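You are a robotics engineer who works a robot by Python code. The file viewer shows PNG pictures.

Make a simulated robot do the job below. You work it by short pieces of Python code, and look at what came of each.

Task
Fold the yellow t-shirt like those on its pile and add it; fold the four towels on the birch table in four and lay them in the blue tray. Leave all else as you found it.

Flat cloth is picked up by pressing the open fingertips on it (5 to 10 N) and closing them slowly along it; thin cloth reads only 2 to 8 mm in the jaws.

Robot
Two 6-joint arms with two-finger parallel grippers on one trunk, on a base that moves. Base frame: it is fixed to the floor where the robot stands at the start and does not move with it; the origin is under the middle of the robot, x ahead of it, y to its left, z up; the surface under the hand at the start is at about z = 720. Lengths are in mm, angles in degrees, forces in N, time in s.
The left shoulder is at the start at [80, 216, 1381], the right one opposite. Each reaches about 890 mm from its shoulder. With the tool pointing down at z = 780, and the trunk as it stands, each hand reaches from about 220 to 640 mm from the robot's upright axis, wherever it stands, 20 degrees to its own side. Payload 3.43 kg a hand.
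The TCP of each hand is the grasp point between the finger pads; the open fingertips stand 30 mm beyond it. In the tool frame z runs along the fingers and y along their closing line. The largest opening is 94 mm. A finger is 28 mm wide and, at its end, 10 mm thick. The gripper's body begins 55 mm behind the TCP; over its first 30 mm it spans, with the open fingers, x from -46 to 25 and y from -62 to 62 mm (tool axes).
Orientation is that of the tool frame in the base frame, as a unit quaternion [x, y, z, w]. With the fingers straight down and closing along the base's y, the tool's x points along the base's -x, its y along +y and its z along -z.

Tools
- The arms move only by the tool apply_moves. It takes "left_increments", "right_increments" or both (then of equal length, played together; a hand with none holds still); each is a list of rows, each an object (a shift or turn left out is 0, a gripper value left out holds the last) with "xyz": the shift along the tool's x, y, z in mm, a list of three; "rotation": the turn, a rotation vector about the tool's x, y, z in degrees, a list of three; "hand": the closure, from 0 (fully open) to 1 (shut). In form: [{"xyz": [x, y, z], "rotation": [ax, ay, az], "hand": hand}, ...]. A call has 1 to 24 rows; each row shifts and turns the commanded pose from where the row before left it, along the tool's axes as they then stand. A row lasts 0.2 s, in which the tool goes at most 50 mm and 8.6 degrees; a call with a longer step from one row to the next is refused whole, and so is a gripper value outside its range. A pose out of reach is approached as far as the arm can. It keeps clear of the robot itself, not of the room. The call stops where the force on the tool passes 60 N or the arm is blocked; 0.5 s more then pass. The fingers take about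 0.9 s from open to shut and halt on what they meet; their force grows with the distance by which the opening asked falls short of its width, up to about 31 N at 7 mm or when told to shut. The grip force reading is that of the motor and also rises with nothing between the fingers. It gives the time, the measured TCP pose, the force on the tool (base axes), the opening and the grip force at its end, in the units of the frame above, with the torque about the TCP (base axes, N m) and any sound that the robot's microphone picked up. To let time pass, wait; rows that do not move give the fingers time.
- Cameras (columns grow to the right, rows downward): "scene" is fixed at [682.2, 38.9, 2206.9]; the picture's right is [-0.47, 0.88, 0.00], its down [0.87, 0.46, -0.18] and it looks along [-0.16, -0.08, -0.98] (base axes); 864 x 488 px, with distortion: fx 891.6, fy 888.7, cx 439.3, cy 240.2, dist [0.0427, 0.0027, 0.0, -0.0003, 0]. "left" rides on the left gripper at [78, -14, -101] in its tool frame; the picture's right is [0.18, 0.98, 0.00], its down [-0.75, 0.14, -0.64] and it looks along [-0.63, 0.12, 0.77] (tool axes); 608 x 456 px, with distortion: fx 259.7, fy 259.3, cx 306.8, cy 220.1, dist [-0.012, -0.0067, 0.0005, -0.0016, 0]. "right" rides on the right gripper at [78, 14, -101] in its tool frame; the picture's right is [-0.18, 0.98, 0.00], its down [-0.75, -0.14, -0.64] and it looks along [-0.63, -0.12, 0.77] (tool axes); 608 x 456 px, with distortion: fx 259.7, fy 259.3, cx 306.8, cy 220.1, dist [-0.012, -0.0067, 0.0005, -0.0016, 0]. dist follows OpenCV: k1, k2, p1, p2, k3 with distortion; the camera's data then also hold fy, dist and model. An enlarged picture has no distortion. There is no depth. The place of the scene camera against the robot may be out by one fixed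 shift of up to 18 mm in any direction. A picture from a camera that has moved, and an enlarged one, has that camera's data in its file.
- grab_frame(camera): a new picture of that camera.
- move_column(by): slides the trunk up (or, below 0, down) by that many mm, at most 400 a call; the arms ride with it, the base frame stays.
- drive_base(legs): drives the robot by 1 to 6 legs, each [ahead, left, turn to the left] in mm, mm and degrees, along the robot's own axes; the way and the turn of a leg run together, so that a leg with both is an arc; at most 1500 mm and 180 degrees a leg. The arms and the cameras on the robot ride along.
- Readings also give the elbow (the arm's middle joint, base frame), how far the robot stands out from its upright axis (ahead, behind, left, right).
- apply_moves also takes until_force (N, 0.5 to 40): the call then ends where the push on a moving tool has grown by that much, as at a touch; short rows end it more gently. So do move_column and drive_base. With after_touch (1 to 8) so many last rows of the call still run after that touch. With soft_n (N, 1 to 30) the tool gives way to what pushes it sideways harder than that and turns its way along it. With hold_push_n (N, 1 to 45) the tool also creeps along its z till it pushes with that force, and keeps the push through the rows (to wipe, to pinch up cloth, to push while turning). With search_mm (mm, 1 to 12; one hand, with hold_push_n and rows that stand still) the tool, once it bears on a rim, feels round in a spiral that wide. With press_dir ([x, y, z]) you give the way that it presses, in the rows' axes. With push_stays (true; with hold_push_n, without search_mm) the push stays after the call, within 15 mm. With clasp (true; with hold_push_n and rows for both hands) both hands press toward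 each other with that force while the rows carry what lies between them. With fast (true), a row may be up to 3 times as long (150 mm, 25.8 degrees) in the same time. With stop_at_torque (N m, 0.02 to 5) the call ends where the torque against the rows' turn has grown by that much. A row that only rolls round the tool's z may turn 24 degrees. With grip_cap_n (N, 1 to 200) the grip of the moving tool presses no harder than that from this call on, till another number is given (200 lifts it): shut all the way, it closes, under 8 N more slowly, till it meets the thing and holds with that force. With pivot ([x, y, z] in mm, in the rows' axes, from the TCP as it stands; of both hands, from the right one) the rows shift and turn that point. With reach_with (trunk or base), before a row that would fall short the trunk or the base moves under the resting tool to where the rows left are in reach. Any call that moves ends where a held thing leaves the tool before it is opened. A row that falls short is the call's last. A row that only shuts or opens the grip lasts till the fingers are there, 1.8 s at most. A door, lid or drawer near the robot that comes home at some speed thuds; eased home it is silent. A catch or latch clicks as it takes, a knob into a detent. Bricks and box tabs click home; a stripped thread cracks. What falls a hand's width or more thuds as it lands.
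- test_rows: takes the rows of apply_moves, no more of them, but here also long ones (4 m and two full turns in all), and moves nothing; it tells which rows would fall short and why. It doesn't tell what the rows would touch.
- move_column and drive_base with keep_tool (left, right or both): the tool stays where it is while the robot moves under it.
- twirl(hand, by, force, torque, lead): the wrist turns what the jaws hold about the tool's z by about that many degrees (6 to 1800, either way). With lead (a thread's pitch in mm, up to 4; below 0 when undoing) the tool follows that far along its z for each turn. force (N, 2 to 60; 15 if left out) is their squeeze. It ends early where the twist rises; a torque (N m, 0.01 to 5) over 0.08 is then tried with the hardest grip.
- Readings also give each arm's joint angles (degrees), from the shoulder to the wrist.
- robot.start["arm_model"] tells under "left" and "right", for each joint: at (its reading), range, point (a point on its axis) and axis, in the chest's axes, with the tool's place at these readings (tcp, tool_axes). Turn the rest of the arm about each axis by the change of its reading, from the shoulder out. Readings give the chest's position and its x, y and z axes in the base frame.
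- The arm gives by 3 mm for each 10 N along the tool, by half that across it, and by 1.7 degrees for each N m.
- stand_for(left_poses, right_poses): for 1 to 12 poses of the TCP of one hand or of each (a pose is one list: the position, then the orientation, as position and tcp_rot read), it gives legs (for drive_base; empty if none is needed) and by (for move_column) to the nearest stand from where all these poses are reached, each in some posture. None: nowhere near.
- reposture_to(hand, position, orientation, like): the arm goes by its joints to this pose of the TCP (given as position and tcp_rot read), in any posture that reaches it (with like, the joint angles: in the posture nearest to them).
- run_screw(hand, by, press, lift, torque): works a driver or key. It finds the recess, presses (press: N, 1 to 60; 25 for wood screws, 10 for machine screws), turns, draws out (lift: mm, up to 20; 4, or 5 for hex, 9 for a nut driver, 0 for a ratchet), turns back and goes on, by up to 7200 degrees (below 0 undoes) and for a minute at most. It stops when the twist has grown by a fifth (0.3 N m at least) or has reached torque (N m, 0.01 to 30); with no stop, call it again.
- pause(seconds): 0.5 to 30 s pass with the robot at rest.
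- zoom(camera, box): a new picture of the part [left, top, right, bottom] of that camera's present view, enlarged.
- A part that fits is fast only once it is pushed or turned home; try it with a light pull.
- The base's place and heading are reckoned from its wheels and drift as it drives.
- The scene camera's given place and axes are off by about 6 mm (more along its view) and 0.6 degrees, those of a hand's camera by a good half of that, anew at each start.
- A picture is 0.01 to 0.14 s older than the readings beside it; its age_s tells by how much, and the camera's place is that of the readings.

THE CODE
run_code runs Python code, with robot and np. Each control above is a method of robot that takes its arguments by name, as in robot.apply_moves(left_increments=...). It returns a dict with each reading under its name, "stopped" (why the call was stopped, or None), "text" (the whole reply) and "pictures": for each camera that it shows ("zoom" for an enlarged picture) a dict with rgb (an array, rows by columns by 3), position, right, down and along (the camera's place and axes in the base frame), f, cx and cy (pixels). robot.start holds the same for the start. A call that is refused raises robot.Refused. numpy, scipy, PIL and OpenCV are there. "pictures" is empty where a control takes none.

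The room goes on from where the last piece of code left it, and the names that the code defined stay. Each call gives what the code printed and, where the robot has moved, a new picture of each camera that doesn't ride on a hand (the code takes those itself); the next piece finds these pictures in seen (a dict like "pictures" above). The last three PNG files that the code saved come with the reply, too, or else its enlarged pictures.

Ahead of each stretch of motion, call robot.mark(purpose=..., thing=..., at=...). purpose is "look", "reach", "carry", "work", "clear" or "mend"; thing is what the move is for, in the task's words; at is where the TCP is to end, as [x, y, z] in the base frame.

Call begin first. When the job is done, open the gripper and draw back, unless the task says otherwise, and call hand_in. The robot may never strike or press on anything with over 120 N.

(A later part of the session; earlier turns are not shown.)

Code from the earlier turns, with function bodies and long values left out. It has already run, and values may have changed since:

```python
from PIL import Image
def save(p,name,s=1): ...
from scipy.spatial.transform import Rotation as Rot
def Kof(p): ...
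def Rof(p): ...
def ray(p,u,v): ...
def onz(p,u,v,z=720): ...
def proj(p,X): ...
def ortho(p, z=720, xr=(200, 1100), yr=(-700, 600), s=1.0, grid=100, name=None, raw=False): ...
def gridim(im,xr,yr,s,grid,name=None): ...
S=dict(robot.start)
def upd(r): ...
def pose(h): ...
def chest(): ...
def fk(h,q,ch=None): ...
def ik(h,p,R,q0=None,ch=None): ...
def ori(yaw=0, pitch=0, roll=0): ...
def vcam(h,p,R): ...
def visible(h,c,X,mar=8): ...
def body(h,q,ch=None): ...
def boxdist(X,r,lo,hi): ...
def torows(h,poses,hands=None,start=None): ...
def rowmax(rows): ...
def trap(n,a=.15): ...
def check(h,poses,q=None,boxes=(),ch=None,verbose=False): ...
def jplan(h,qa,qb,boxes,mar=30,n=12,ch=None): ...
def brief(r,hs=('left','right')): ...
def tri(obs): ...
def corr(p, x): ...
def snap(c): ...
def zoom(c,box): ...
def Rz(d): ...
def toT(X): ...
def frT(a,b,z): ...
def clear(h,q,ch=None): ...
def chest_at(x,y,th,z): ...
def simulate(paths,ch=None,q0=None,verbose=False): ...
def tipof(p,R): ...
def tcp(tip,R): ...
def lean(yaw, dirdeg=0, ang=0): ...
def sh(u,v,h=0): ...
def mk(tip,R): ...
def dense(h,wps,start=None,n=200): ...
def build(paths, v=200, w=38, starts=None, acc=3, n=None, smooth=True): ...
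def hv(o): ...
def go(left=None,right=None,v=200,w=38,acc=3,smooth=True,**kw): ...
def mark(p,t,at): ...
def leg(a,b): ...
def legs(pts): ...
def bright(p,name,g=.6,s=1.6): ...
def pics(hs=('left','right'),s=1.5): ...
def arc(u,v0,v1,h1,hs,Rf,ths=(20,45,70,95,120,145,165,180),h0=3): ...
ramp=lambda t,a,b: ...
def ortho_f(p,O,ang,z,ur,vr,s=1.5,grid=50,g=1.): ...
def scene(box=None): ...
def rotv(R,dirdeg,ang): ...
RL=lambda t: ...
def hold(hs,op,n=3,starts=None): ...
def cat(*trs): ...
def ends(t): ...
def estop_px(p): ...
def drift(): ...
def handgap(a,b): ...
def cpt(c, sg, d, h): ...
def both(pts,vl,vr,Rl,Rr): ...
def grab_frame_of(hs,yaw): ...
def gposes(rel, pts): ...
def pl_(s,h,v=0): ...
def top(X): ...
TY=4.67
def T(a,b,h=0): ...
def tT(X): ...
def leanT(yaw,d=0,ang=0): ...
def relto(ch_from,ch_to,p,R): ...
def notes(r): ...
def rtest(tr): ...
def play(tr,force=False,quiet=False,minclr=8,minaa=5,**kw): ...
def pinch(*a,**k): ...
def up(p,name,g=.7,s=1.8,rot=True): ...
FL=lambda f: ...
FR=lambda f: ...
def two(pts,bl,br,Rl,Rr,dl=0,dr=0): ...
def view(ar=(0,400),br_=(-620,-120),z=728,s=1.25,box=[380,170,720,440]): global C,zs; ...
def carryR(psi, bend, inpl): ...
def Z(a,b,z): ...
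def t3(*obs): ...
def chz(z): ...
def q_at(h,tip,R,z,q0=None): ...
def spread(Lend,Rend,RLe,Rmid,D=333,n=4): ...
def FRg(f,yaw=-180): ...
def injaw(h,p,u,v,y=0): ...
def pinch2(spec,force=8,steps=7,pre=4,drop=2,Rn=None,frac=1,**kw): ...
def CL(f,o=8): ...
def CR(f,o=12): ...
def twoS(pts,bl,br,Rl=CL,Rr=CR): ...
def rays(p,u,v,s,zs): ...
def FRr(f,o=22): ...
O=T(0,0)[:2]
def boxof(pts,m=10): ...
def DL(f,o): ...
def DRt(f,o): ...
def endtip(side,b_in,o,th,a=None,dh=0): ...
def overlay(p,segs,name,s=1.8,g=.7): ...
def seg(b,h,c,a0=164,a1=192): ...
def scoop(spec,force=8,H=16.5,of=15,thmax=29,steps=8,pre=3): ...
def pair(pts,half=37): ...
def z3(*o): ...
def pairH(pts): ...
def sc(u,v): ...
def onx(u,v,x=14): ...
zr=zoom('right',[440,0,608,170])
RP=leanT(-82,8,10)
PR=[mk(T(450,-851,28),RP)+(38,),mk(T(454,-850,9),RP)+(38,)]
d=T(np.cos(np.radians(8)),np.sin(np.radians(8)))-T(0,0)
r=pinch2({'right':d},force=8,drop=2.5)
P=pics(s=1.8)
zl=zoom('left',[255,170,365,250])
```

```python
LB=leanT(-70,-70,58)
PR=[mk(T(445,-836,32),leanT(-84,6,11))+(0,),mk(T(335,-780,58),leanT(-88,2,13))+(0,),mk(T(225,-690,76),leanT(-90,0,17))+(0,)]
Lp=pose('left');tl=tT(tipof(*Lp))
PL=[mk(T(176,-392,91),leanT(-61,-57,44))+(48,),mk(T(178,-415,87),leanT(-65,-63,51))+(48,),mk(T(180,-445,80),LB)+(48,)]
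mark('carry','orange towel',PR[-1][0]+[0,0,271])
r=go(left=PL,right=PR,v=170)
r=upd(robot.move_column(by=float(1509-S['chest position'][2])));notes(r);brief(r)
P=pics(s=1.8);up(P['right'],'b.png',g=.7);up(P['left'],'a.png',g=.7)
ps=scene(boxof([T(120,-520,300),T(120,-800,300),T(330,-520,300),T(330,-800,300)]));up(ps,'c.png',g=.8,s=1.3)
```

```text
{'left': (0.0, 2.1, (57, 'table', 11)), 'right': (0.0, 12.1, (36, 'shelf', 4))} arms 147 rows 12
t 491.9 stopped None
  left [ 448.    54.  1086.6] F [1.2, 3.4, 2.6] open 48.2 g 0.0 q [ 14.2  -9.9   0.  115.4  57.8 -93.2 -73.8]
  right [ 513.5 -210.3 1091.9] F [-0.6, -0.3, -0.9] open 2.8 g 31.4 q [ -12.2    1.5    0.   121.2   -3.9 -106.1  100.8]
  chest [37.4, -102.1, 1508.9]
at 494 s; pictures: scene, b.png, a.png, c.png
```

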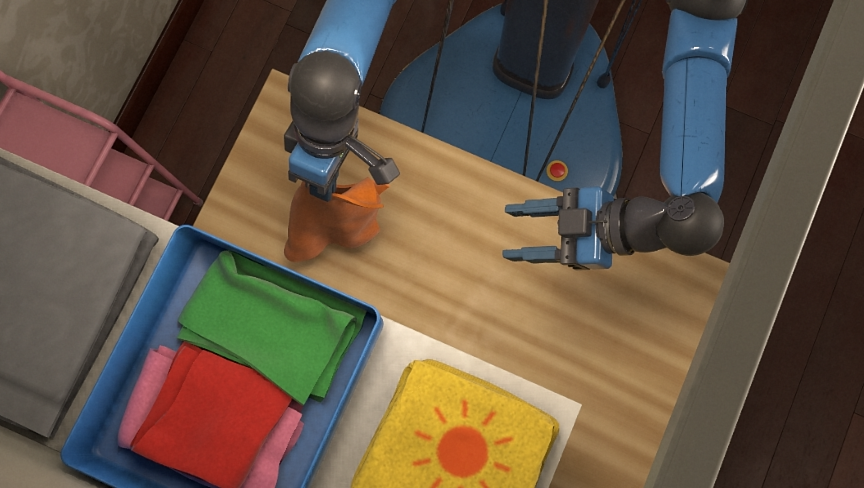

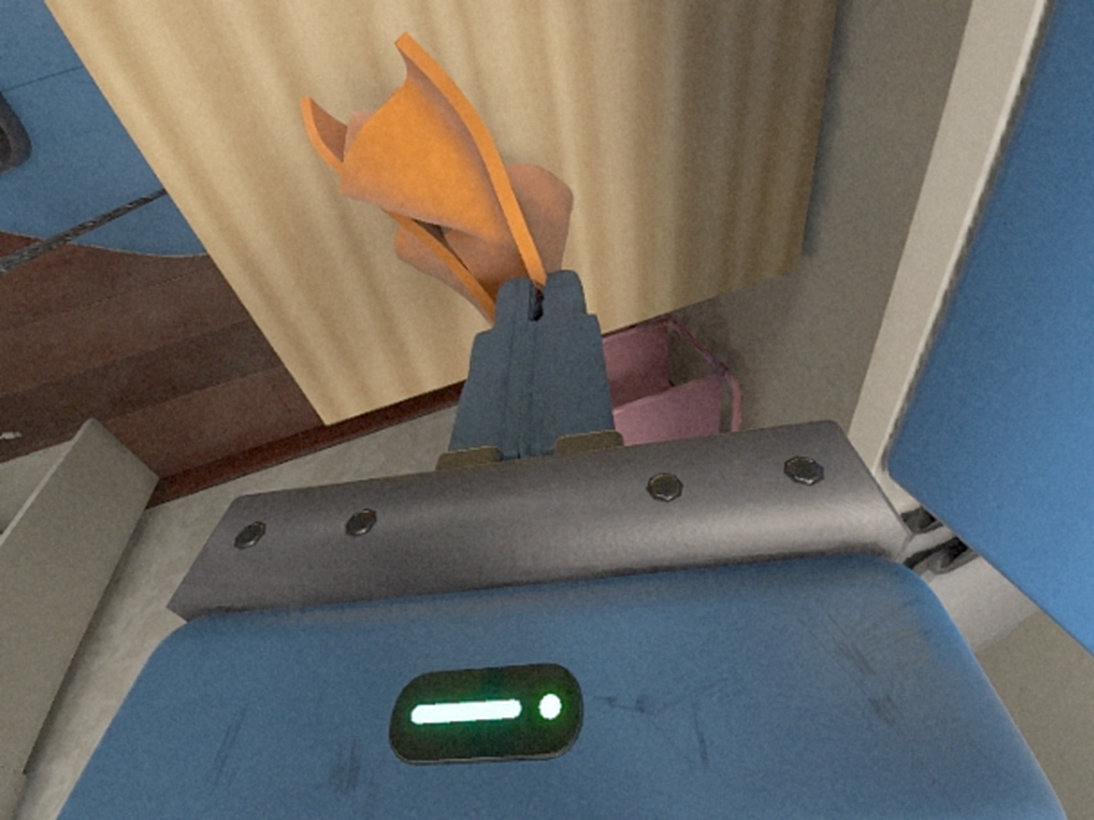

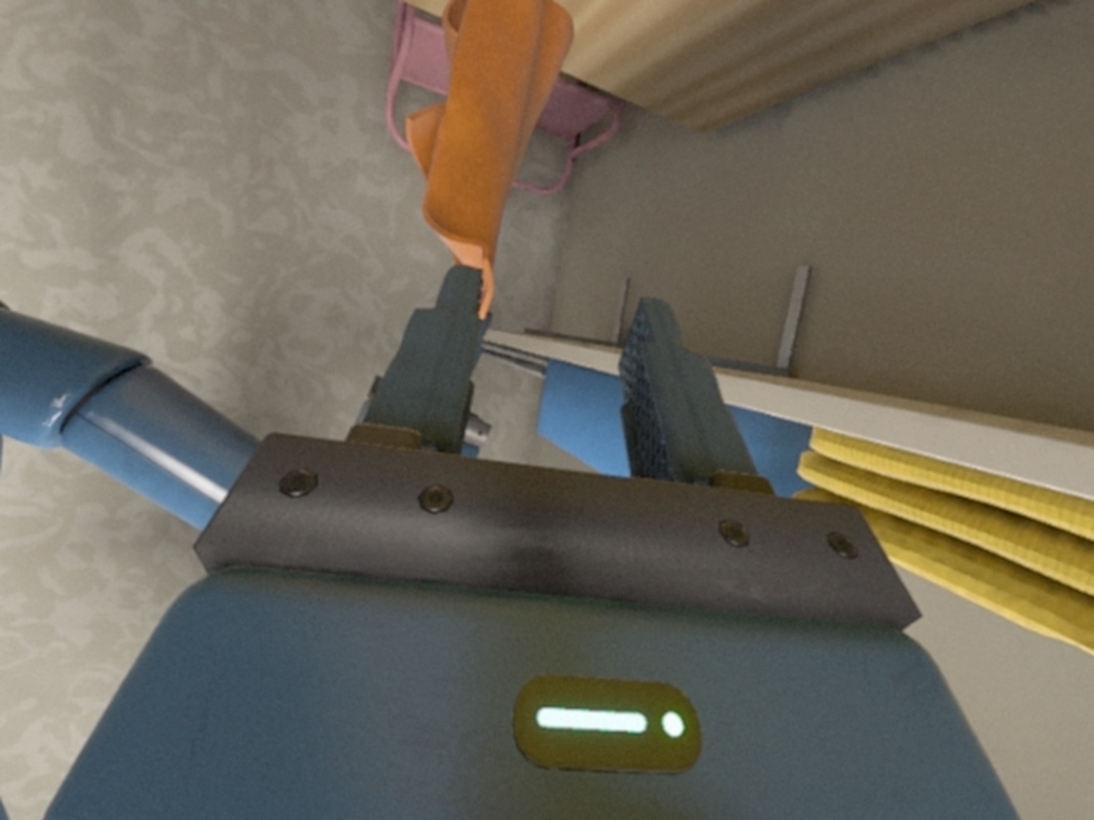

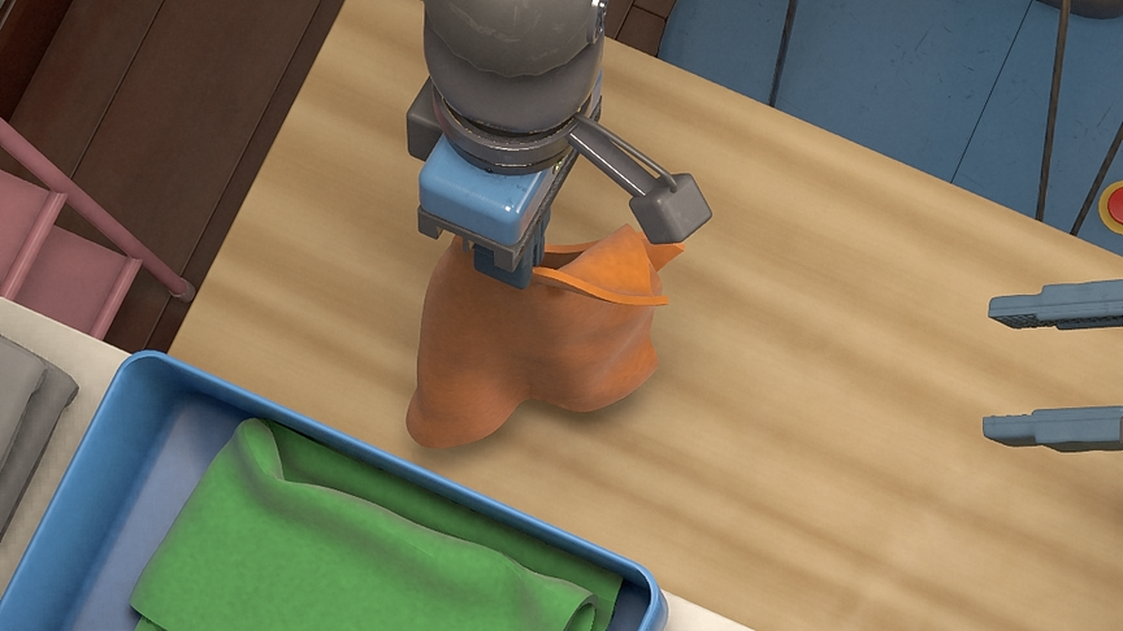

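```python
zl=zoom('left',[190,30,350,190]);up(zl,'a.png',g=.7,s=1.8)
zr=zoom('right',[150,5,340,190]);up(zr,'b.png',g=.8,s=1.8)
pl,pr=P['left'],P['right']
print('C0',t3((pr,402,37,1.8),(ps,668,300,1.3)))
print('fold',t3((pr,342,192,1.8),(ps,628,224,1.3)),t3((pr,342,192,1.8),(ps,628,224,1.3),(pl,424,212,1.8)))
print('C1',t3((pr,305,100,1.8),(ps,684,249,1.3),(pl,407,118,1.8)))
print(tT(tipof(*pose('right'))),tT(tipof(*pose('left'))))
```

```text
C0 (array([ 206.1, -610.2,  338.8]), [1.8, 1.8])
fold (array([ 181.8, -638.4,  353.9]), [2.4, 2.4]) (array([ 170.1, -650.6,  286.4]), [2.8, 3.3, 0.4])
C1 (array([ 158.4, -625.4,  238. ]), [9.1, 1.5, 8.2])
[ 224.3 -690.2  343.2] [ 180.5 -445.3  350.7]
at 497 s; pictures: a.png, b.png
```

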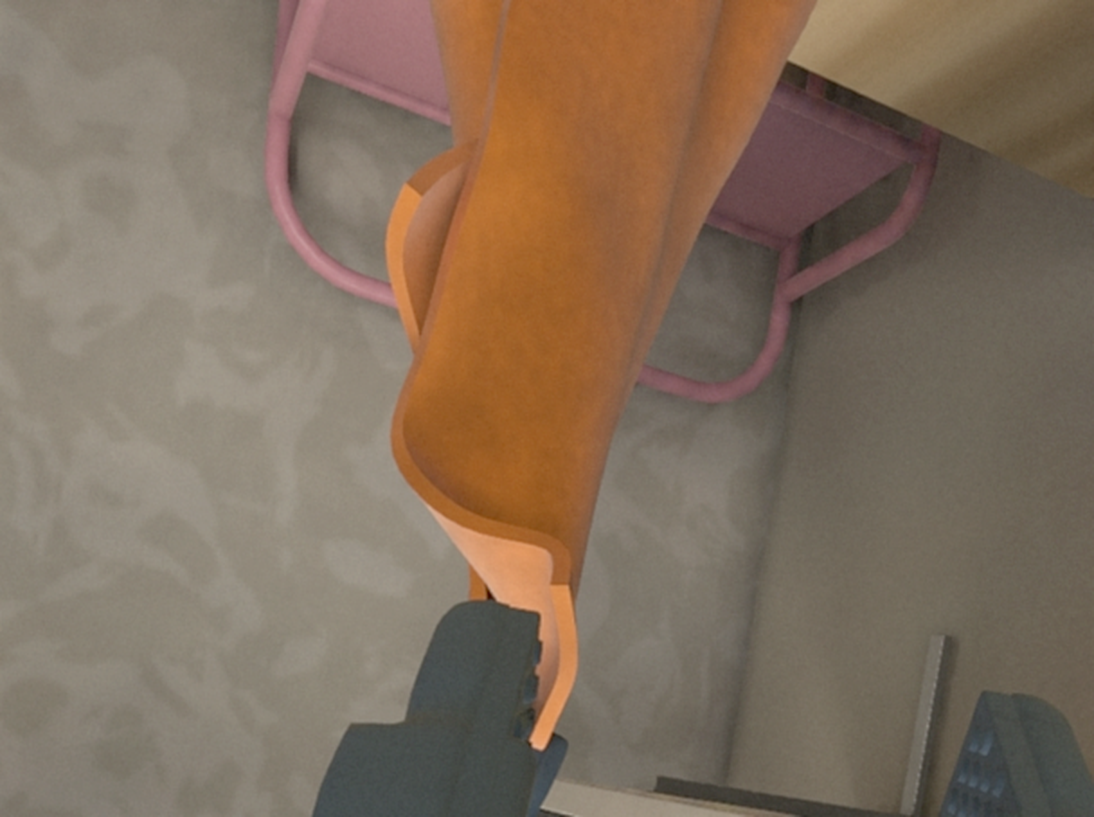

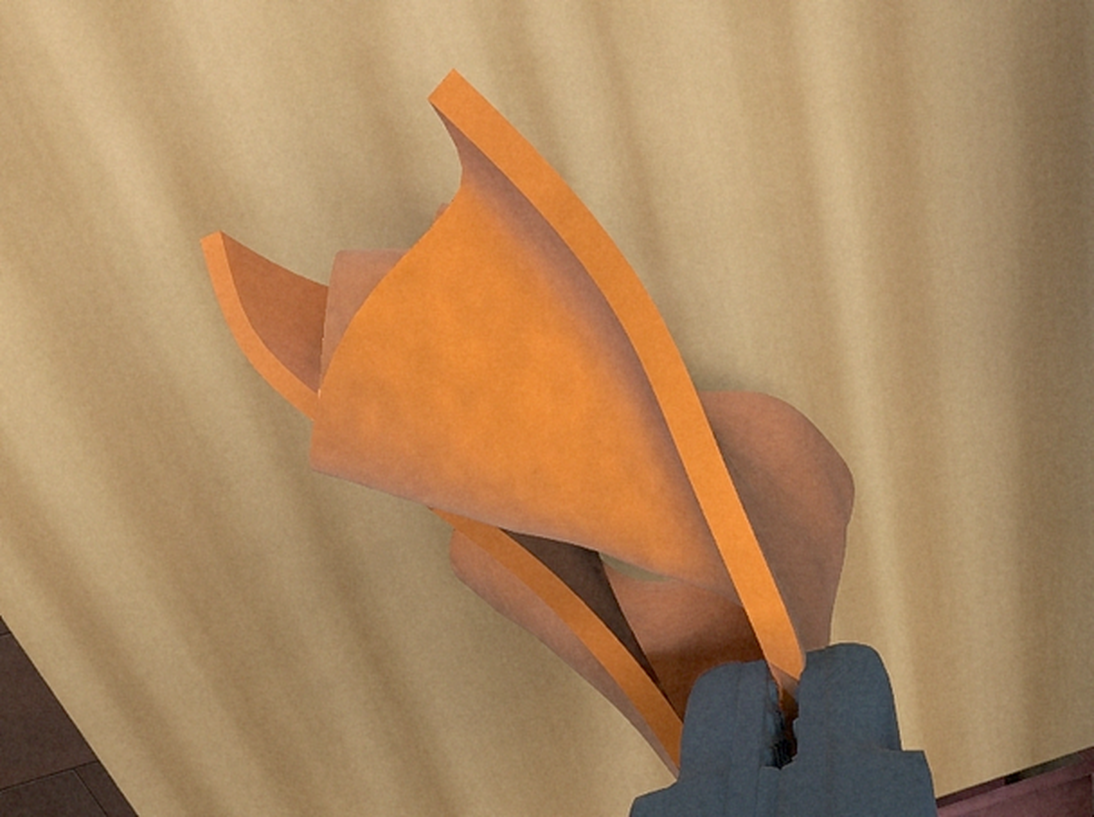

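```python
print('C0',t3((zl,561,585,1.8),(zr,441,84,1.8)))
print('C1',t3((zl,413,189,1.8),(zr,211,235,1.8)))
print('bend1',t3((zl,553,549,1.8),(zr,462,185,1.8)))
print('fold',t3((zl,392,432,1.8),(zr,312,455,1.8)))
def curve3(pa,ca,pb,cb,s=1.8):
    from scipy.interpolate import interp1d
    cb=np.array(cb,float);tt=np.linspace(0,len(cb)-1,120);cbi=interp1d(np.arange(len(cb)),cb,axis=0)(tt)
    out=[]
    for u,v in ca:
        best=min((t3((pa,u,v,s),(pb,x,y,s)) for x,y in cbi),key=lambda z:z[1][0]);out.append(best)
    return out
for x in curve3(zr,[(441,84),(520,165),(600,262),(670,390),(735,545),(785,660)],zl,[(561,585),(569,625),(569,670),(555,710),(540,742)]): print(x)
```

```text
C0 (array([ 208. , -611.5,  313.5]), [1.5, 1.5])
C1 (array([ 166.7, -622.8,  236.2]), [1.6, 1.6])
bend1 (array([ 207.4, -621. ,  304.4]), [2.0, 2.0])
fold (array([ 173.1, -649.8,  281.5]), [1.2, 1.2])
(array([ 208. , -611.5,  313.5]), [1.5, 1.5])
(array([ 212.5, -620.7,  312.2]), [0.0, 0.0])
(array([ 218.1, -631.7,  316.5]), [0.0, 0.0])
(array([ 222.9, -648. ,  313.6]), [0.0, 0.0])
(array([ 228.3, -673.2,  305. ]), [0.4, 0.4])
(array([ 233.7, -694.8,  302. ]), [1.7, 1.7])
at 497 s; pictures: none, as the robot has not moved
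```

```python
LG=leanT(-83,-83,74)
C0=T(208,-611.5,314)
print(q_at('left',C0+26*LG[:,2],LG,1509))
for nm,tip,R in [('pres',T(225,-570,400),rotv(leanT(-90,-90,25),TY,20))]: print(nm,q_at('left',tip,R,1509))
for tip,R in [(T(150,-800,230),leanT(-115,65,66)),(T(200,-620,140),leanT(-115,65,66)),(T(200,-620,140),leanT(-90,90,66)),(T(150,-800,230),leanT(65,65,66))]: print(q_at('right',tip,R,1509))
PL=[mk(C0-22*LG[:,2]+[0,0,3],LG)+(48,)]
mark('reach','orange towel',PL[-1][0])
r=go(left=PL,v=130);brief(r,('left',))
P=pics(s=1.8);up(P['right'],'b.png',g=.7);up(P['left'],'a.png',g=.7)
```

```text
(array([-13.,   2.,   0.,  85.,  74., -69., -88.]), np.float64(0.0), 'shelf', 68)
pres (array([ -24.,    7.,    0.,  121.,   15., -100.,  -64.]), np.float64(0.0), 'trayF', 77)
(array([  45.,   -2.,    0.,   80.,   62., -103.,   71.]), np.float64(0.0), 'shelf', 171)
(array([ 11.,  -1.,   0.,  61.,  75., -67.,  66.]), np.float64(0.0), 'table', 125)
(array([ 11.,  18.,   0.,  35.,  64., -84.,  52.]), np.float64(0.0), 'shelf', 123)
(array([  45.,   -2.,    0.,   80.,   62., -103., -109.]), np.float64(0.0), 'shelf', 160)
{'left': (0.0, 4.8, (74, 'shelf', 7))} arms 66 rows 8
t 499.3 stopped None
  left [ 489.9  -83.4 1052.6] F [0.9, 4.7, 3.6] open 48.2 g 0.0 q [ -6.1  -0.8   0.   91.   73.6 -77.3 -86.2]
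  chest [37.9, -102.0, 1508.1]
at 499 s; pictures: scene, b.png, a.png
```

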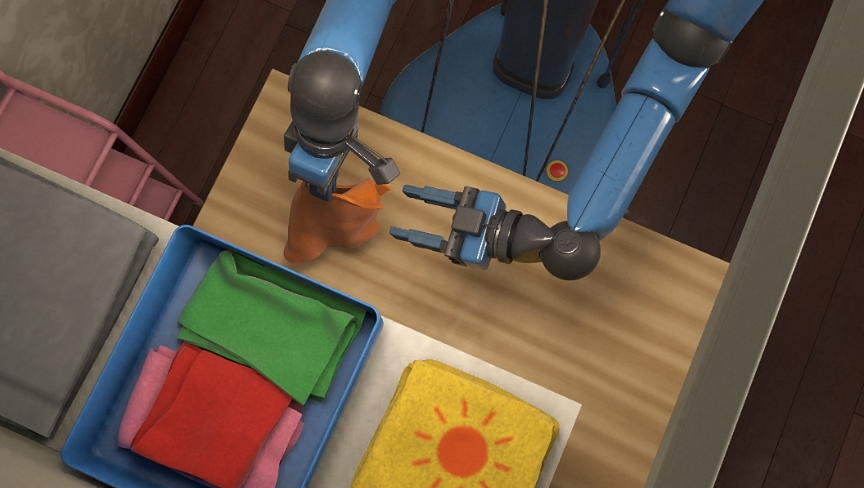

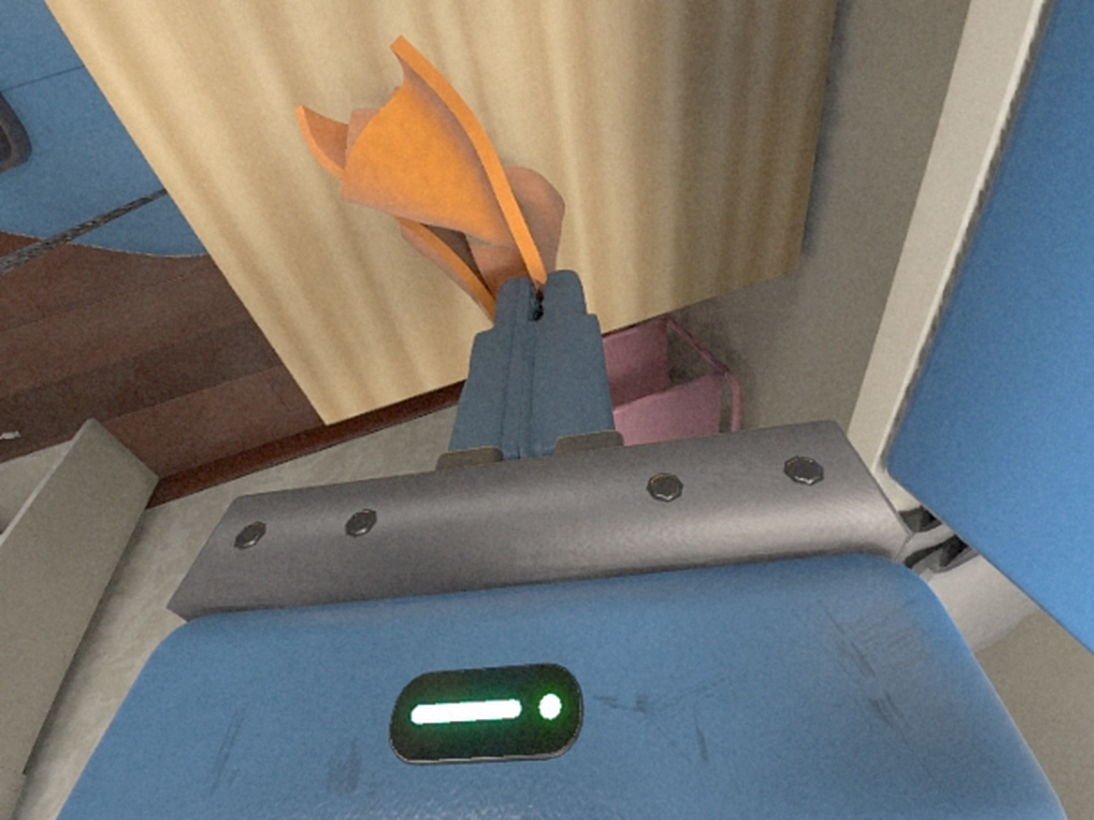

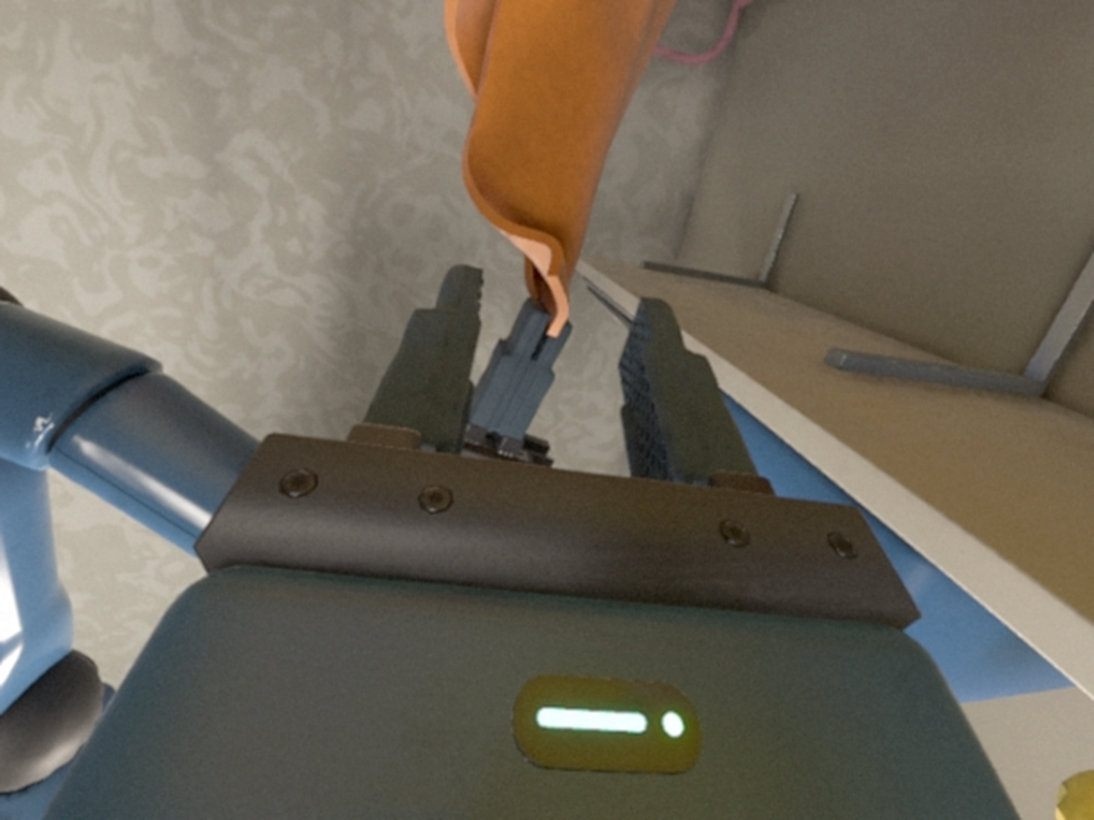

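```python
X,e=t3((P['left'],554,275,1.8),(P['right'],396,41,1.8));print(X,e)
Pp,Rp=pose('left');print('in jaw',(Rp.T@(T(*X)-tipof(Pp,Rp))).round(1))
if e[0]<4 and np.linalg.norm(X-[208,-611.5,314])<12:
    C0=T(*X);tg=C0+27*LG[:,2]+[0,0,5]
    mark('reach','orange towel',tcp(tg,LG))
    t1=build({'left':[mk(tg,LG)+(48,)]},70,30)
    e1=ends(t1)['left'];t2={'left':[e1+(o,) for o in (38,28,18,9,0,0,0)]}
    r=play(cat(t1,t2));brief(r,('left',))
    P=pics(s=1.8);up(P['right'],'b.png',g=.7);up(P['left'],'a.png',g=.7)
```

```text
[ 207.4 -611.9  313.4] [1.0, 1.0]
in jaw [ 4.6 -1.1 23.7]
{'left': (0.0, 2.1, (68, 'shelf', 5))} arms 21 rows 13
t 507.8 stopped None
  left [ 498.5 -130.  1038.7] F [1.1, 4.3, 3.2] open 2.8 g 30.9 q [-13.5   1.5   0.   85.9  73.9 -69.4 -86.8]
  chest [37.9, -102.0, 1508.0]
at 508 s; pictures: scene, b.png, a.png
```

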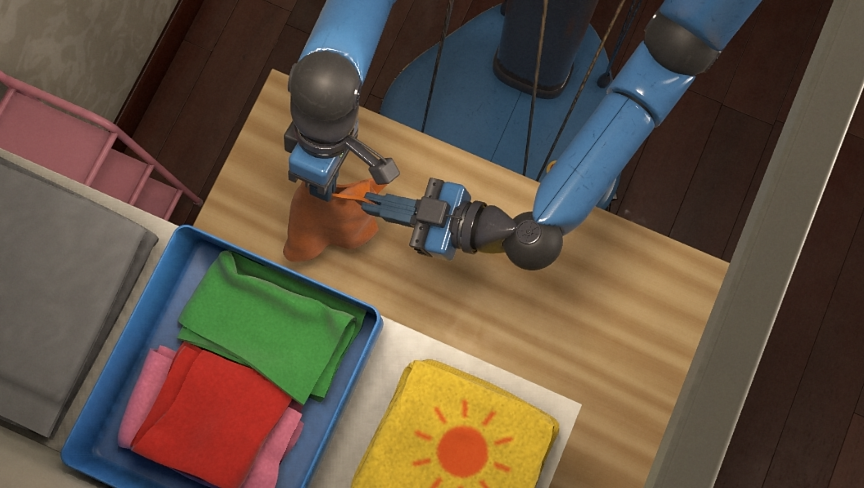

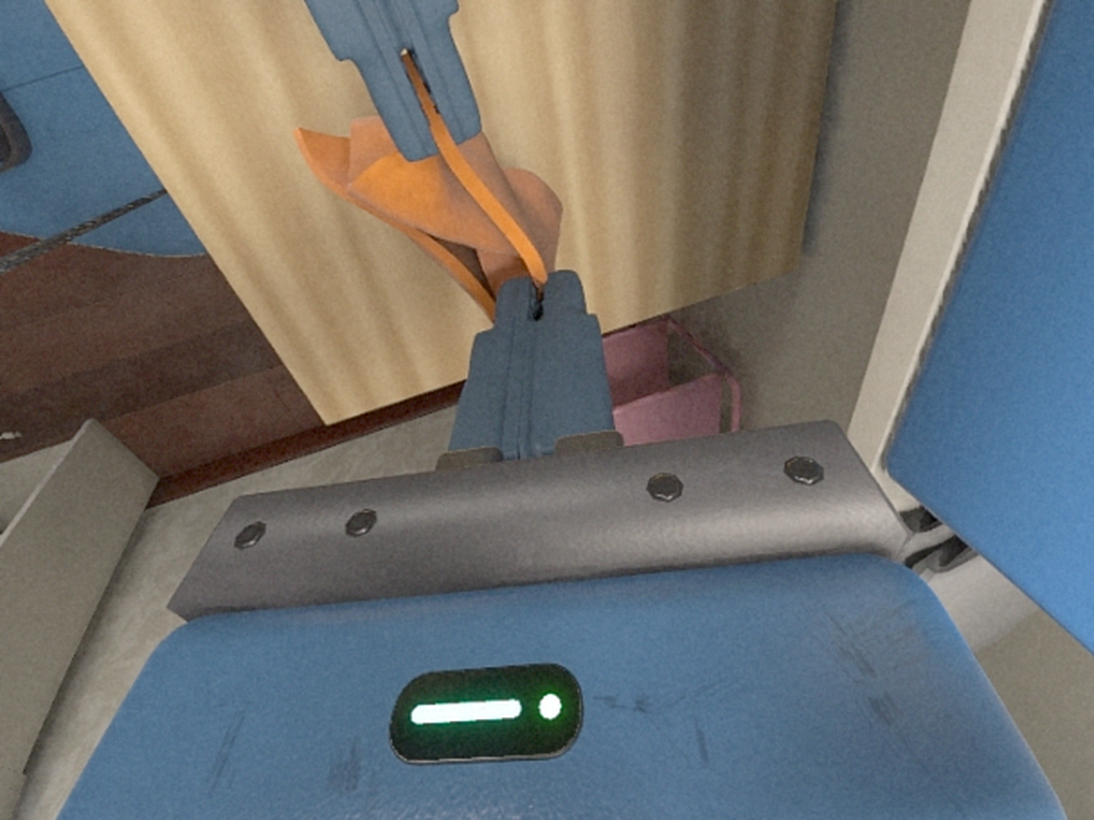

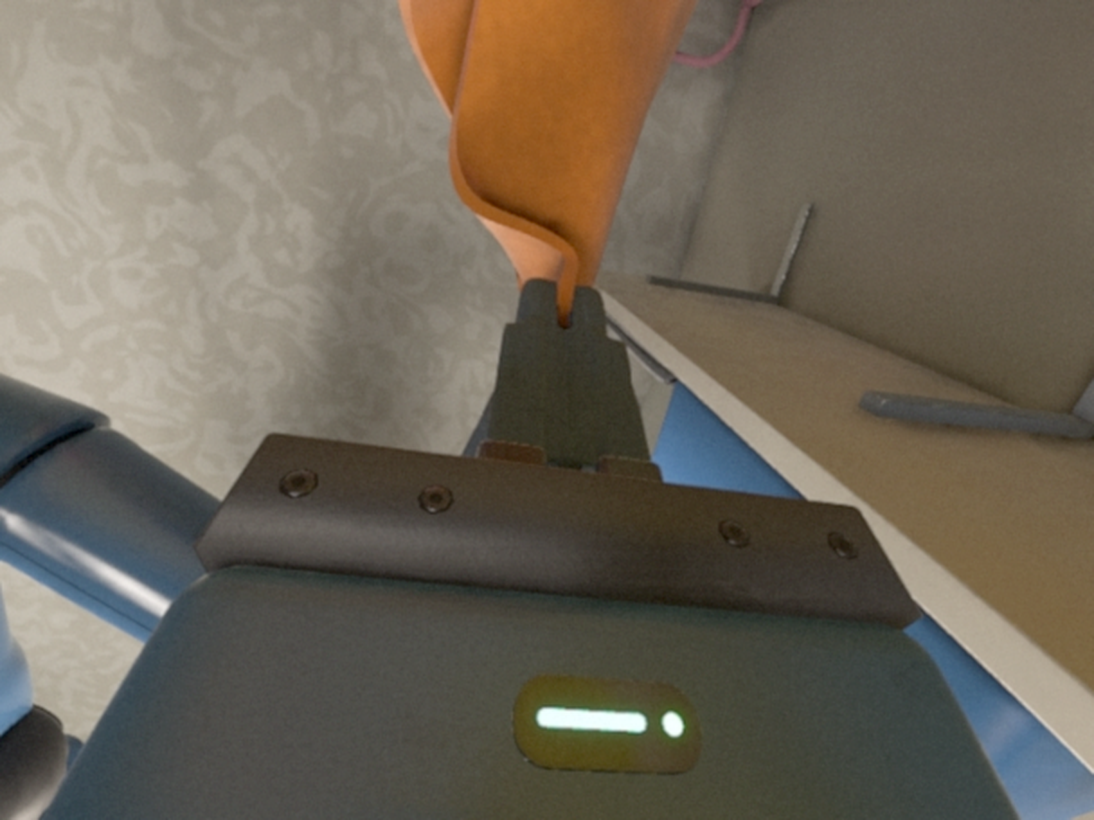

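```python
LP=rotv(leanT(-90,-90,28),TY,20);RL=leanT(-115,65,64)
l0=pose('left');r0=pose('right')
t0={'left':[l0+(0,)]*3,'right':[r0+(o,) for o in (14,28,40)]}
PL=[l0+(0,),mk(T(214,-612,352),rotv(leanT(-86,-86,58),TY,6))+(0,),mk(T(220,-580,388),rotv(leanT(-89,-89,40),TY,15))+(0,),mk(T(222,-562,402),LP)+(0,)]
PR=[mk(T(218,-750,350),rotv(leanT(-92,90,8),TY,17))+(46,),mk(T(190,-800,318),rotv(leanT(-100,80,28),TY,12))+(46,),mk(T(165,-815,270),rotv(leanT(-108,72,47),TY,6))+(46,),mk(T(150,-805,228),RL)+(46,)]
t1=build({'left':PL,'right':PR},170,36)
mark('reach','orange towel',PR[-1][0])
r=play(cat(t0,t1));brief(r)
P=pics(s=1.8);up(P['right'],'b.png',g=.7);up(P['left'],'a.png',g=.7)
ps=scene(boxof([T(100,-450,250),T(100,-750,250),T(330,-450,250),T(330,-750,250)]));up(ps,'c.png',g=.8,s=1.3)
```

```text
{'left': (0.0, 6.7, (66, 'shelf', 8)), 'right': (0.0, 8.3, (73, 'trayF', 2))} arms 21 rows 16
t 512.6 stopped None
  left [ 499.7  -68.6 1146.5] F [0.8, 1.5, -0.3] open 2.8 g 31.0 q [-20.8   5.3   0.  122.6  19.8 -99.  -65.9]
  right [ 448.  -355.2  961.8] F [0.9, -0.4, -0.8] open 45.6 g 0.2 q [  45.6   -1.9    0.    81.7   59.9 -103.7   71.1]
  chest [38.0, -102.2, 1508.1]
at 515 s; pictures: scene, b.png, a.png, c.png
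```

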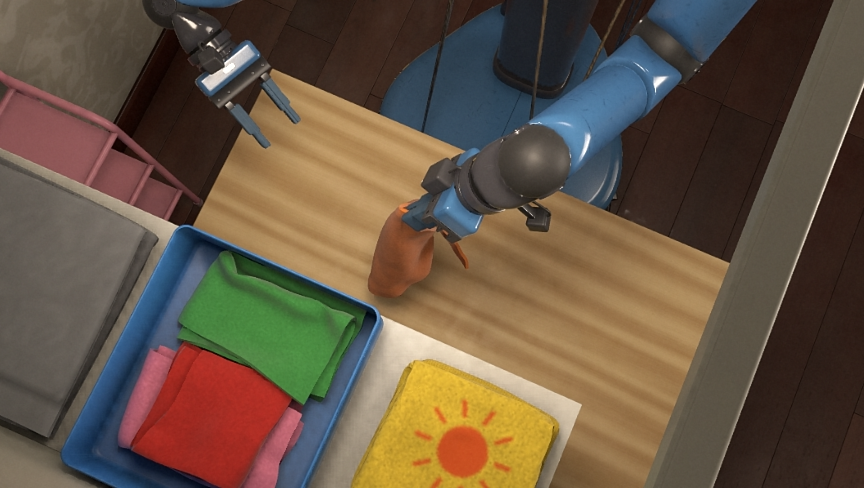

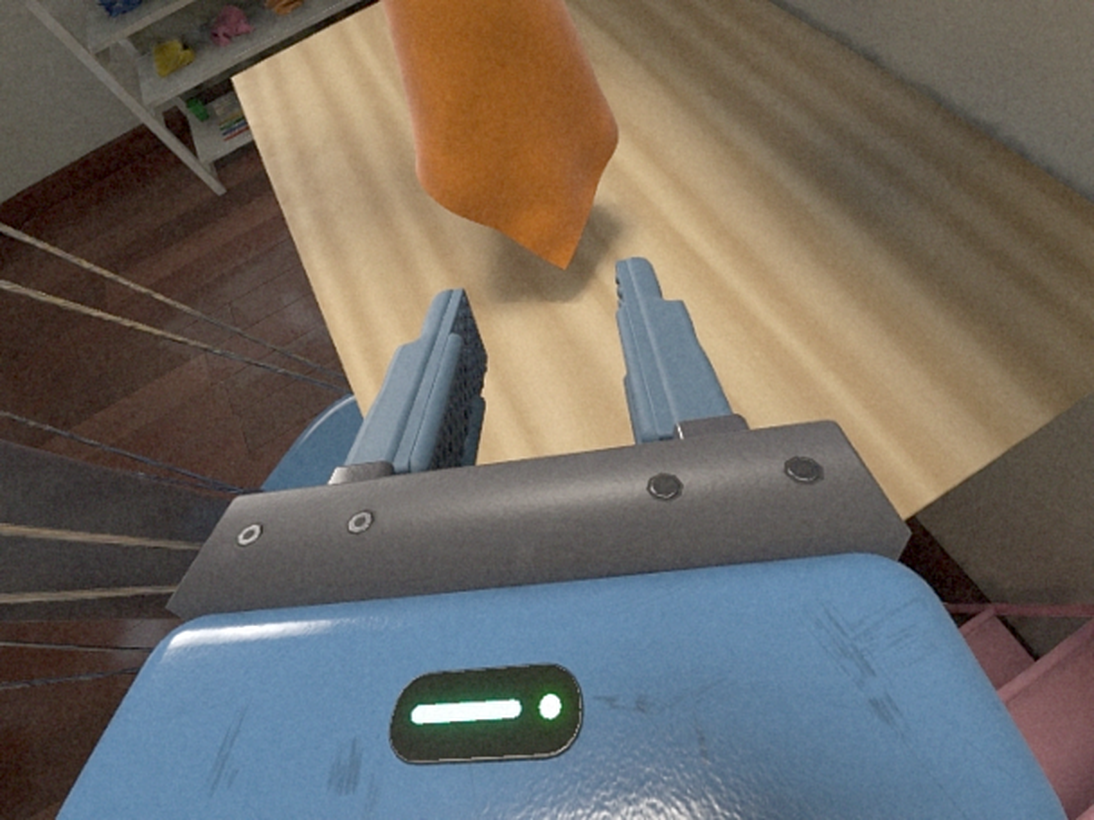

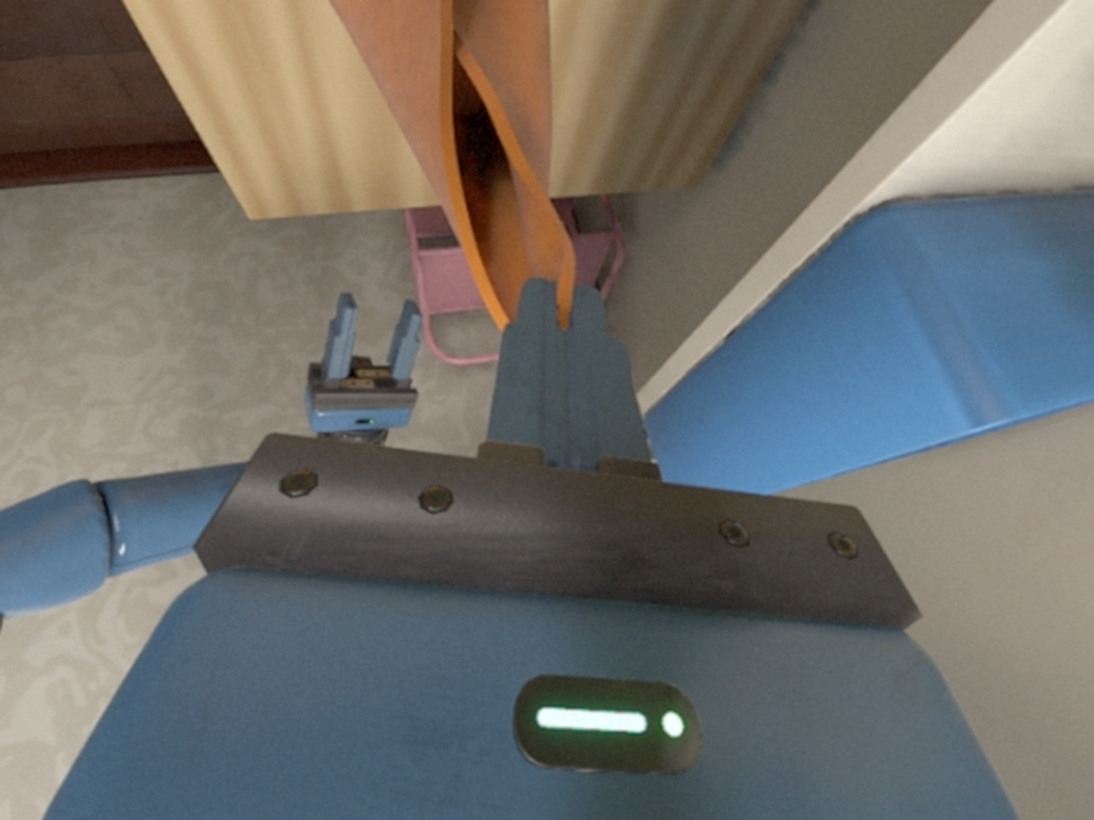

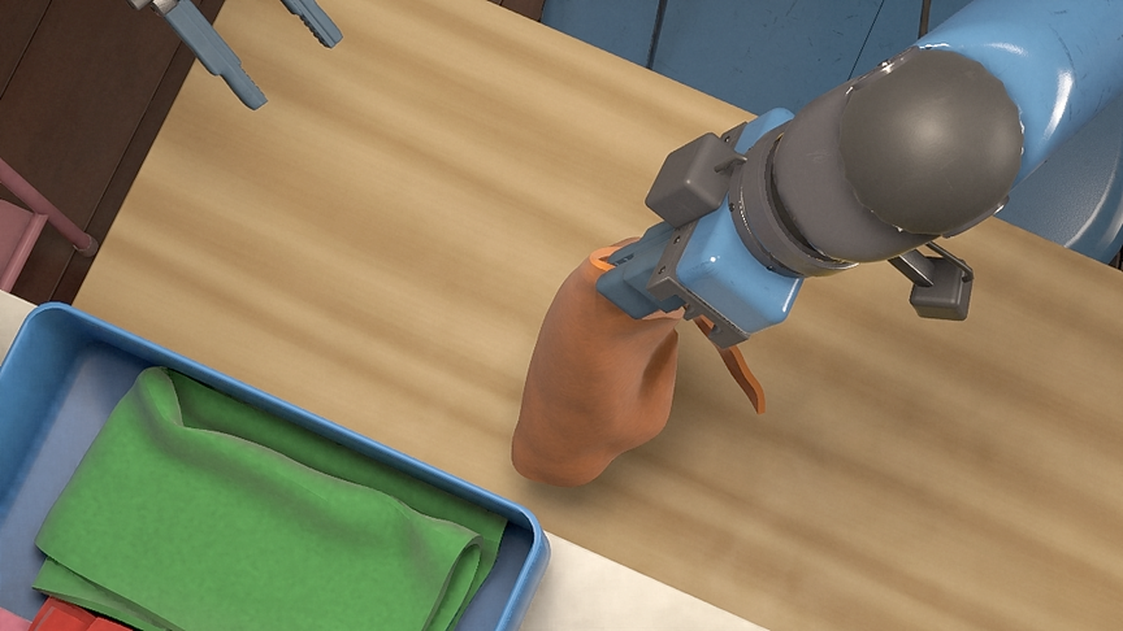

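```python
print(rays(ps,762,412,1.3,[860,880,900,920]),rays(ps,735,350,1.3,[880,920,960,1000]))
print('bottom',rays(P['right'],565,267,1.8,[740,750,760]))
Lc=pose('left')[1]
def turn(R,deg): return Rot.from_euler('z',deg,degrees=True).as_matrix()@R
for dg in (120,135,150):
  for a,b in [(235,-500),(255,-470),(255,-430)]:
    q=np.array(S['left_joint angles'],float)
    for s in np.linspace(0.2,1,5):
        o=q_at('left',T(222+(a-222)*s,-562+(b+562)*s,402),turn(Lc,dg*s),1508,q);q=o[0]
    print(dg,a,b,o)
for hd in (10,20,30,40):
    for ln in (66,78): print(hd,ln,q_at('right',T(170,-520,160),leanT(hd-180,hd,ln),1508))
```

```text
[array([ 207., -479.,  860.]), array([ 210., -479.,  880.]), array([ 213., -478.,  900.]), array([ 216., -478.,  920.])] [array([ 182., -509.,  880.]), array([ 189., -507.,  920.]), array([ 196., -505.,  960.]), array([ 203., -503., 1000.])]
bottom [array([ 224., -629.,  740.]), array([ 221., -636.,  750.]), array([ 218., -644.,  760.])]
120 235 -500 (array([ -40.,   17.,    0.,  104.,  -41., -115.,   44.]), np.float64(27.6), 'trayF', 51)
120 255 -470 (array([ -35.,   17.,    0.,  104.,  -40., -115.,   40.]), np.float64(18.8), 'trayF', 31)
120 255 -430 (array([ -31.,   15.,    0.,  108.,  -40., -115.,   35.]), np.float64(14.2), 'trayF', 42)
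135 235 -500 (array([ -39.,   19.,    0.,   98.,  -41., -115.,   57.]), np.float64(50.4), 'trayF', 30)
135 255 -470 (array([ -35.,   20.,    0.,   98.,  -41., -115.,   53.]), np.float64(41.2), 'trayF', 11)
135 255 -430 (array([ -30.,   17.,    0.,  102.,  -41., -115.,   49.]), np.float64(36.6), 'shelf', 36)
150 235 -500 (array([ -37.,   22.,    0.,   92.,  -39., -115.,   71.]), np.float64(72.7), 'trayF', 11)
150 255 -470 (array([ -33.,   23.,    0.,   91.,  -39., -115.,   67.]), np.float64(63.6), 'trayF', 8)
150 255 -430 (array([ -29.,   19.,    0.,   97.,  -40., -115.,   62.]), np.float64(59.5), 'shelf', 23)
10 66 (array([-58., -11.,   0.,  75.,  99.,  43., 102.]), np.float64(0.0), 'table', 145)
10 78 (array([-60.,  -7.,   0.,  61.,  75.,  51., 126.]), np.float64(0.0), 'table', 124)
20 66 (array([-50., -14.,   0.,  78.,  93.,  27., 100.]), np.float64(0.0), 'table', 145)
20 78 (array([-30., -15.,   0.,  72., 164., -18.,  17.]), np.float64(58.2), 'table', 130)
30 66 (array([-41., -16.,   0.,  80.,  79.,  10., 106.]), np.float64(0.0), 'table', 145)
30 78 (array([-31., -14.,   0.,  69., 164., -22.,  15.]), np.float64(26.3), 'table', 127)
40 66 (array([-30., -16.,   0.,  80., 102.,  -9.,  73.]), np.float64(0.0), 'table', 145)
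40 78 (array([-29., -13.,   0.,  67., 155., -26.,  20.]), np.float64(0.0), 'table', 124)
at 515 s; pictures: none, as the robot has not moved
```

```python
def followL(a,b,h,dg,extra=0):
    q=np.array(S['left_joint angles'],float)
    for s in np.linspace(0.2,1,5):
        R=turn(Lc,dg*s)@Rot.from_euler('z',-extra*s,degrees=True).as_matrix()
        o=q_at('left',T(222+(a-222)*s,-562+(b+562)*s,402+(h-402)*s),R,1508,q);q=o[0]
    return o
for dg in (100,110,120,130):
  for a,b,h in [(235,-600,385),(235,-660,385),(235,-720,385),(235,-600,350),(235,-660,350)]:
    print(dg,a,b,h,followL(a,b,h,dg))
for b in (-620,-680):
  for hd in (-15,0,15):
    for yaw,q0 in((hd-180,None),(hd,[-20,-10,0,70,0,0,0])): print(b,hd,yaw,q_at('right',T(165,b,140),leanT(yaw,hd,66),1508,q0))
```

```text
100 235 -600 385 (array([ -49.,   23.,    0.,   94.,  -37., -113.,   38.]), np.float64(0.0), 'trayF', 80)
100 235 -660 385 (array([ -54.,   30.,    0.,   83.,  -37., -112.,   45.]), np.float64(0.0), 'trayF', 80)
100 235 -720 385 (array([ -57.,   38.,    0.,   68.,  -36., -109.,   51.]), np.float64(0.0), 'trayF', 80)
100 235 -600 350 (array([ -49.,   21.,    0.,   91.,  -36., -109.,   42.]), np.float64(0.0), 'trayF', 81)
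100 235 -660 350 (array([ -54.,   29.,    0.,   78.,  -36., -107.,   48.]), np.float64(0.0), 'trayF', 81)
110 235 -600 385 (array([ -49.,   25.,    0.,   89.,  -38., -115.,   47.]), np.float64(7.2), 'trayF', 65)
110 235 -660 385 (array([ -53.,   34.,    0.,   76.,  -36., -115.,   54.]), np.float64(0.1), 'trayF', 65)
110 235 -720 385 (array([ -57.,   43.,    0.,   59.,  -34., -111.,   62.]), np.float64(0.0), 'trayF', 66)
110 235 -600 350 (array([ -49.,   25.,    0.,   85.,  -36., -112.,   51.]), np.float64(0.0), 'trayF', 65)
110 235 -660 350 (array([ -53.,   33.,    0.,   72.,  -35., -111.,   58.]), np.float64(0.0), 'trayF', 65)
120 235 -600 385 (array([ -49.,   28.,    0.,   84.,  -38., -115.,   57.]), np.float64(21.0), 'trayF', 49)
120 235 -660 385 (array([ -52.,   37.,    0.,   69.,  -35., -115.,   64.]), np.float64(11.6), 'trayF', 48)
120 235 -720 385 (array([ -56.,   48.,    0.,   50.,  -32., -112.,   72.]), np.float64(0.0), 'trayF', 51)
120 235 -600 350 (array([ -48.,   28.,    0.,   79.,  -36., -115.,   60.]), np.float64(3.1), 'trayF', 51)
120 235 -660 350 (array([ -52.,   37.,    0.,   65.,  -33., -113.,   67.]), np.float64(0.0), 'trayF', 51)
130 235 -600 385 (array([ -48.,   31.,    0.,   78.,  -37., -115.,   67.]), np.float64(34.4), 'trayF', 32)
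130 235 -660 385 (array([ -51.,   42.,    0.,   58.,  -33., -115.,   75.]), np.float64(20.5), 'trayF', 30)
130 235 -720 385 (array([ -55.,   54.,    0.,   39.,  -29., -112.,   83.]), np.float64(0.0), 'trayF', 38)
130 235 -600 350 (array([ -47.,   31.,    0.,   73.,  -34., -115.,   70.]), np.float64(15.3), 'trayF', 34)
130 235 -660 350 (array([ -51.,   41.,    0.,   57.,  -31., -115.,   77.]), np.float64(0.0), 'trayF', 38)
-620 -15 -195 (array([-57., -10.,   0.,  70., 104.,  63., 112.]), np.float64(0.0), 'table', 125)
-620 -15 -15 (array([-57., -10.,   0.,  70., 104.,  63., -68.]), np.float64(0.0), 'table', 94)
-620 0 -180 (array([-49., -17.,   0.,  76.,  93.,  44., 110.]), np.float64(0.0), 'table', 125)
-620 0 0 (array([-49., -17.,   0.,  76.,  93.,  44., -70.]), np.float64(0.0), 'table', 94)
-620 15 -165 (array([-33., -21.,   0.,  79.,  67.,  18., 121.]), np.float64(0.0), 'table', 125)
-620 15 15 (array([-33., -21.,   0.,  79.,  67.,  18., -59.]), np.float64(0.0), 'table', 94)
-680 -15 -195 (array([-47., -17.,   0.,  76.,  99.,  54., 112.]), np.float64(0.0), 'table', 125)
-680 -15 -15 (array([-47., -17.,   0.,  76.,  99.,  54., -68.]), np.float64(0.0), 'table', 94)
-680 0 -180 (array([-34., -22.,   0.,  79.,  82.,  31., 114.]), np.float64(0.0), 'table', 125)
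-680 0 0 (array([-34., -22.,   0.,  79.,  82.,  31., -66.]), np.float64(0.0), 'table', 94)
-680 15 -165 (array([-11., -24.,   0.,  80., 157., -10.,  21.]), np.float64(0.0), 'table', 125)
-680 15 15 (array([-11., -24.,   0.,  80., -23.,  10.,  21.]), np.float64(0.0), 'table', 94)
at 515 s; pictures: none, as the robot has not moved
```

```python
z0=Lc[:,2];ax=np.cross([0,0,-1],z0);ang0=np.degrees(np.arcsin(np.linalg.norm(ax)));ax/=np.linalg.norm(ax);print(ang0)
def Lt(dg,ang): return turn(Rot.from_rotvec(ax*np.radians(ang-ang0)).as_matrix()@Lc,dg)
PL=[mk(T(222+13*s,-562-108*s,402-8*s),Lt(142*s,ang0+(19-ang0)*s))+(0,) for s in (.25,.5,.75,1)]
PR=[mk(T(150-30*s,-805-50*s,228-30*s),leanT(-115-20*s,65-20*s,64+4*s))+(46,) for s in (.25,.5,.75,1)]
tr=build({'left':PL,'right':PR},150,36);rep,aa,qs=simulate(tr);print(rep,aa,qs,len(tr['left']),rtest(tr))
for hd in (20,30,40,50): print(hd,q_at('right',T(225,-745,150),leanT(hd-180,hd,68),1508,qs['right']))
```

```text
33.94218572580651
{'left': {'err': np.float64(29.8), 'dq': np.float64(8.4), 'clr': (11, 'trayF', 21)}, 'right': {'err': np.float64(0.0), 'dq': np.float64(0.8), 'clr': (171, 'shelf', 0)}} 177 {'left': array([ -46.5,   41.6,    0. ,   65.4,  -17.4, -115. ,   86.8]), 'right': array([ 61.2,  -6.5,   0. ,  77.6,  63.7, -97.2,  66.2])} 22 left hand would fall short: row 15, 16, 17, 18, 19, 20 (row 15: joint 5 at its end (1 is at the shoulder); short by 6.0 mm and 7.0 degrees; no clear posture reaches the last pose from here; it does with the base -141.0 mm ahead and -141.0 to the left; it does with the tool turned by [-9.0, -11.0, -4.0] degrees about the base axes; with reach_with the robot looks for a place from which the rows are in reach)
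20 (array([ 17., -15.,   0.,  75.,  94., -34.,  69.]), np.float64(0.0), 'table', 131)
30 (array([ 24., -11.,   0.,  72.,  85., -49.,  70.]), np.float64(0.0), 'table', 131)
40 (array([ 29.,  -6.,   0.,  67.,  79., -62.,  68.]), np.float64(0.0), 'table', 131)
50 (array([ 31.,   0.,   0.,  60.,  74., -72.,  65.]), np.float64(0.0), 'table', 131)
at 518 s; pictures: scene
```

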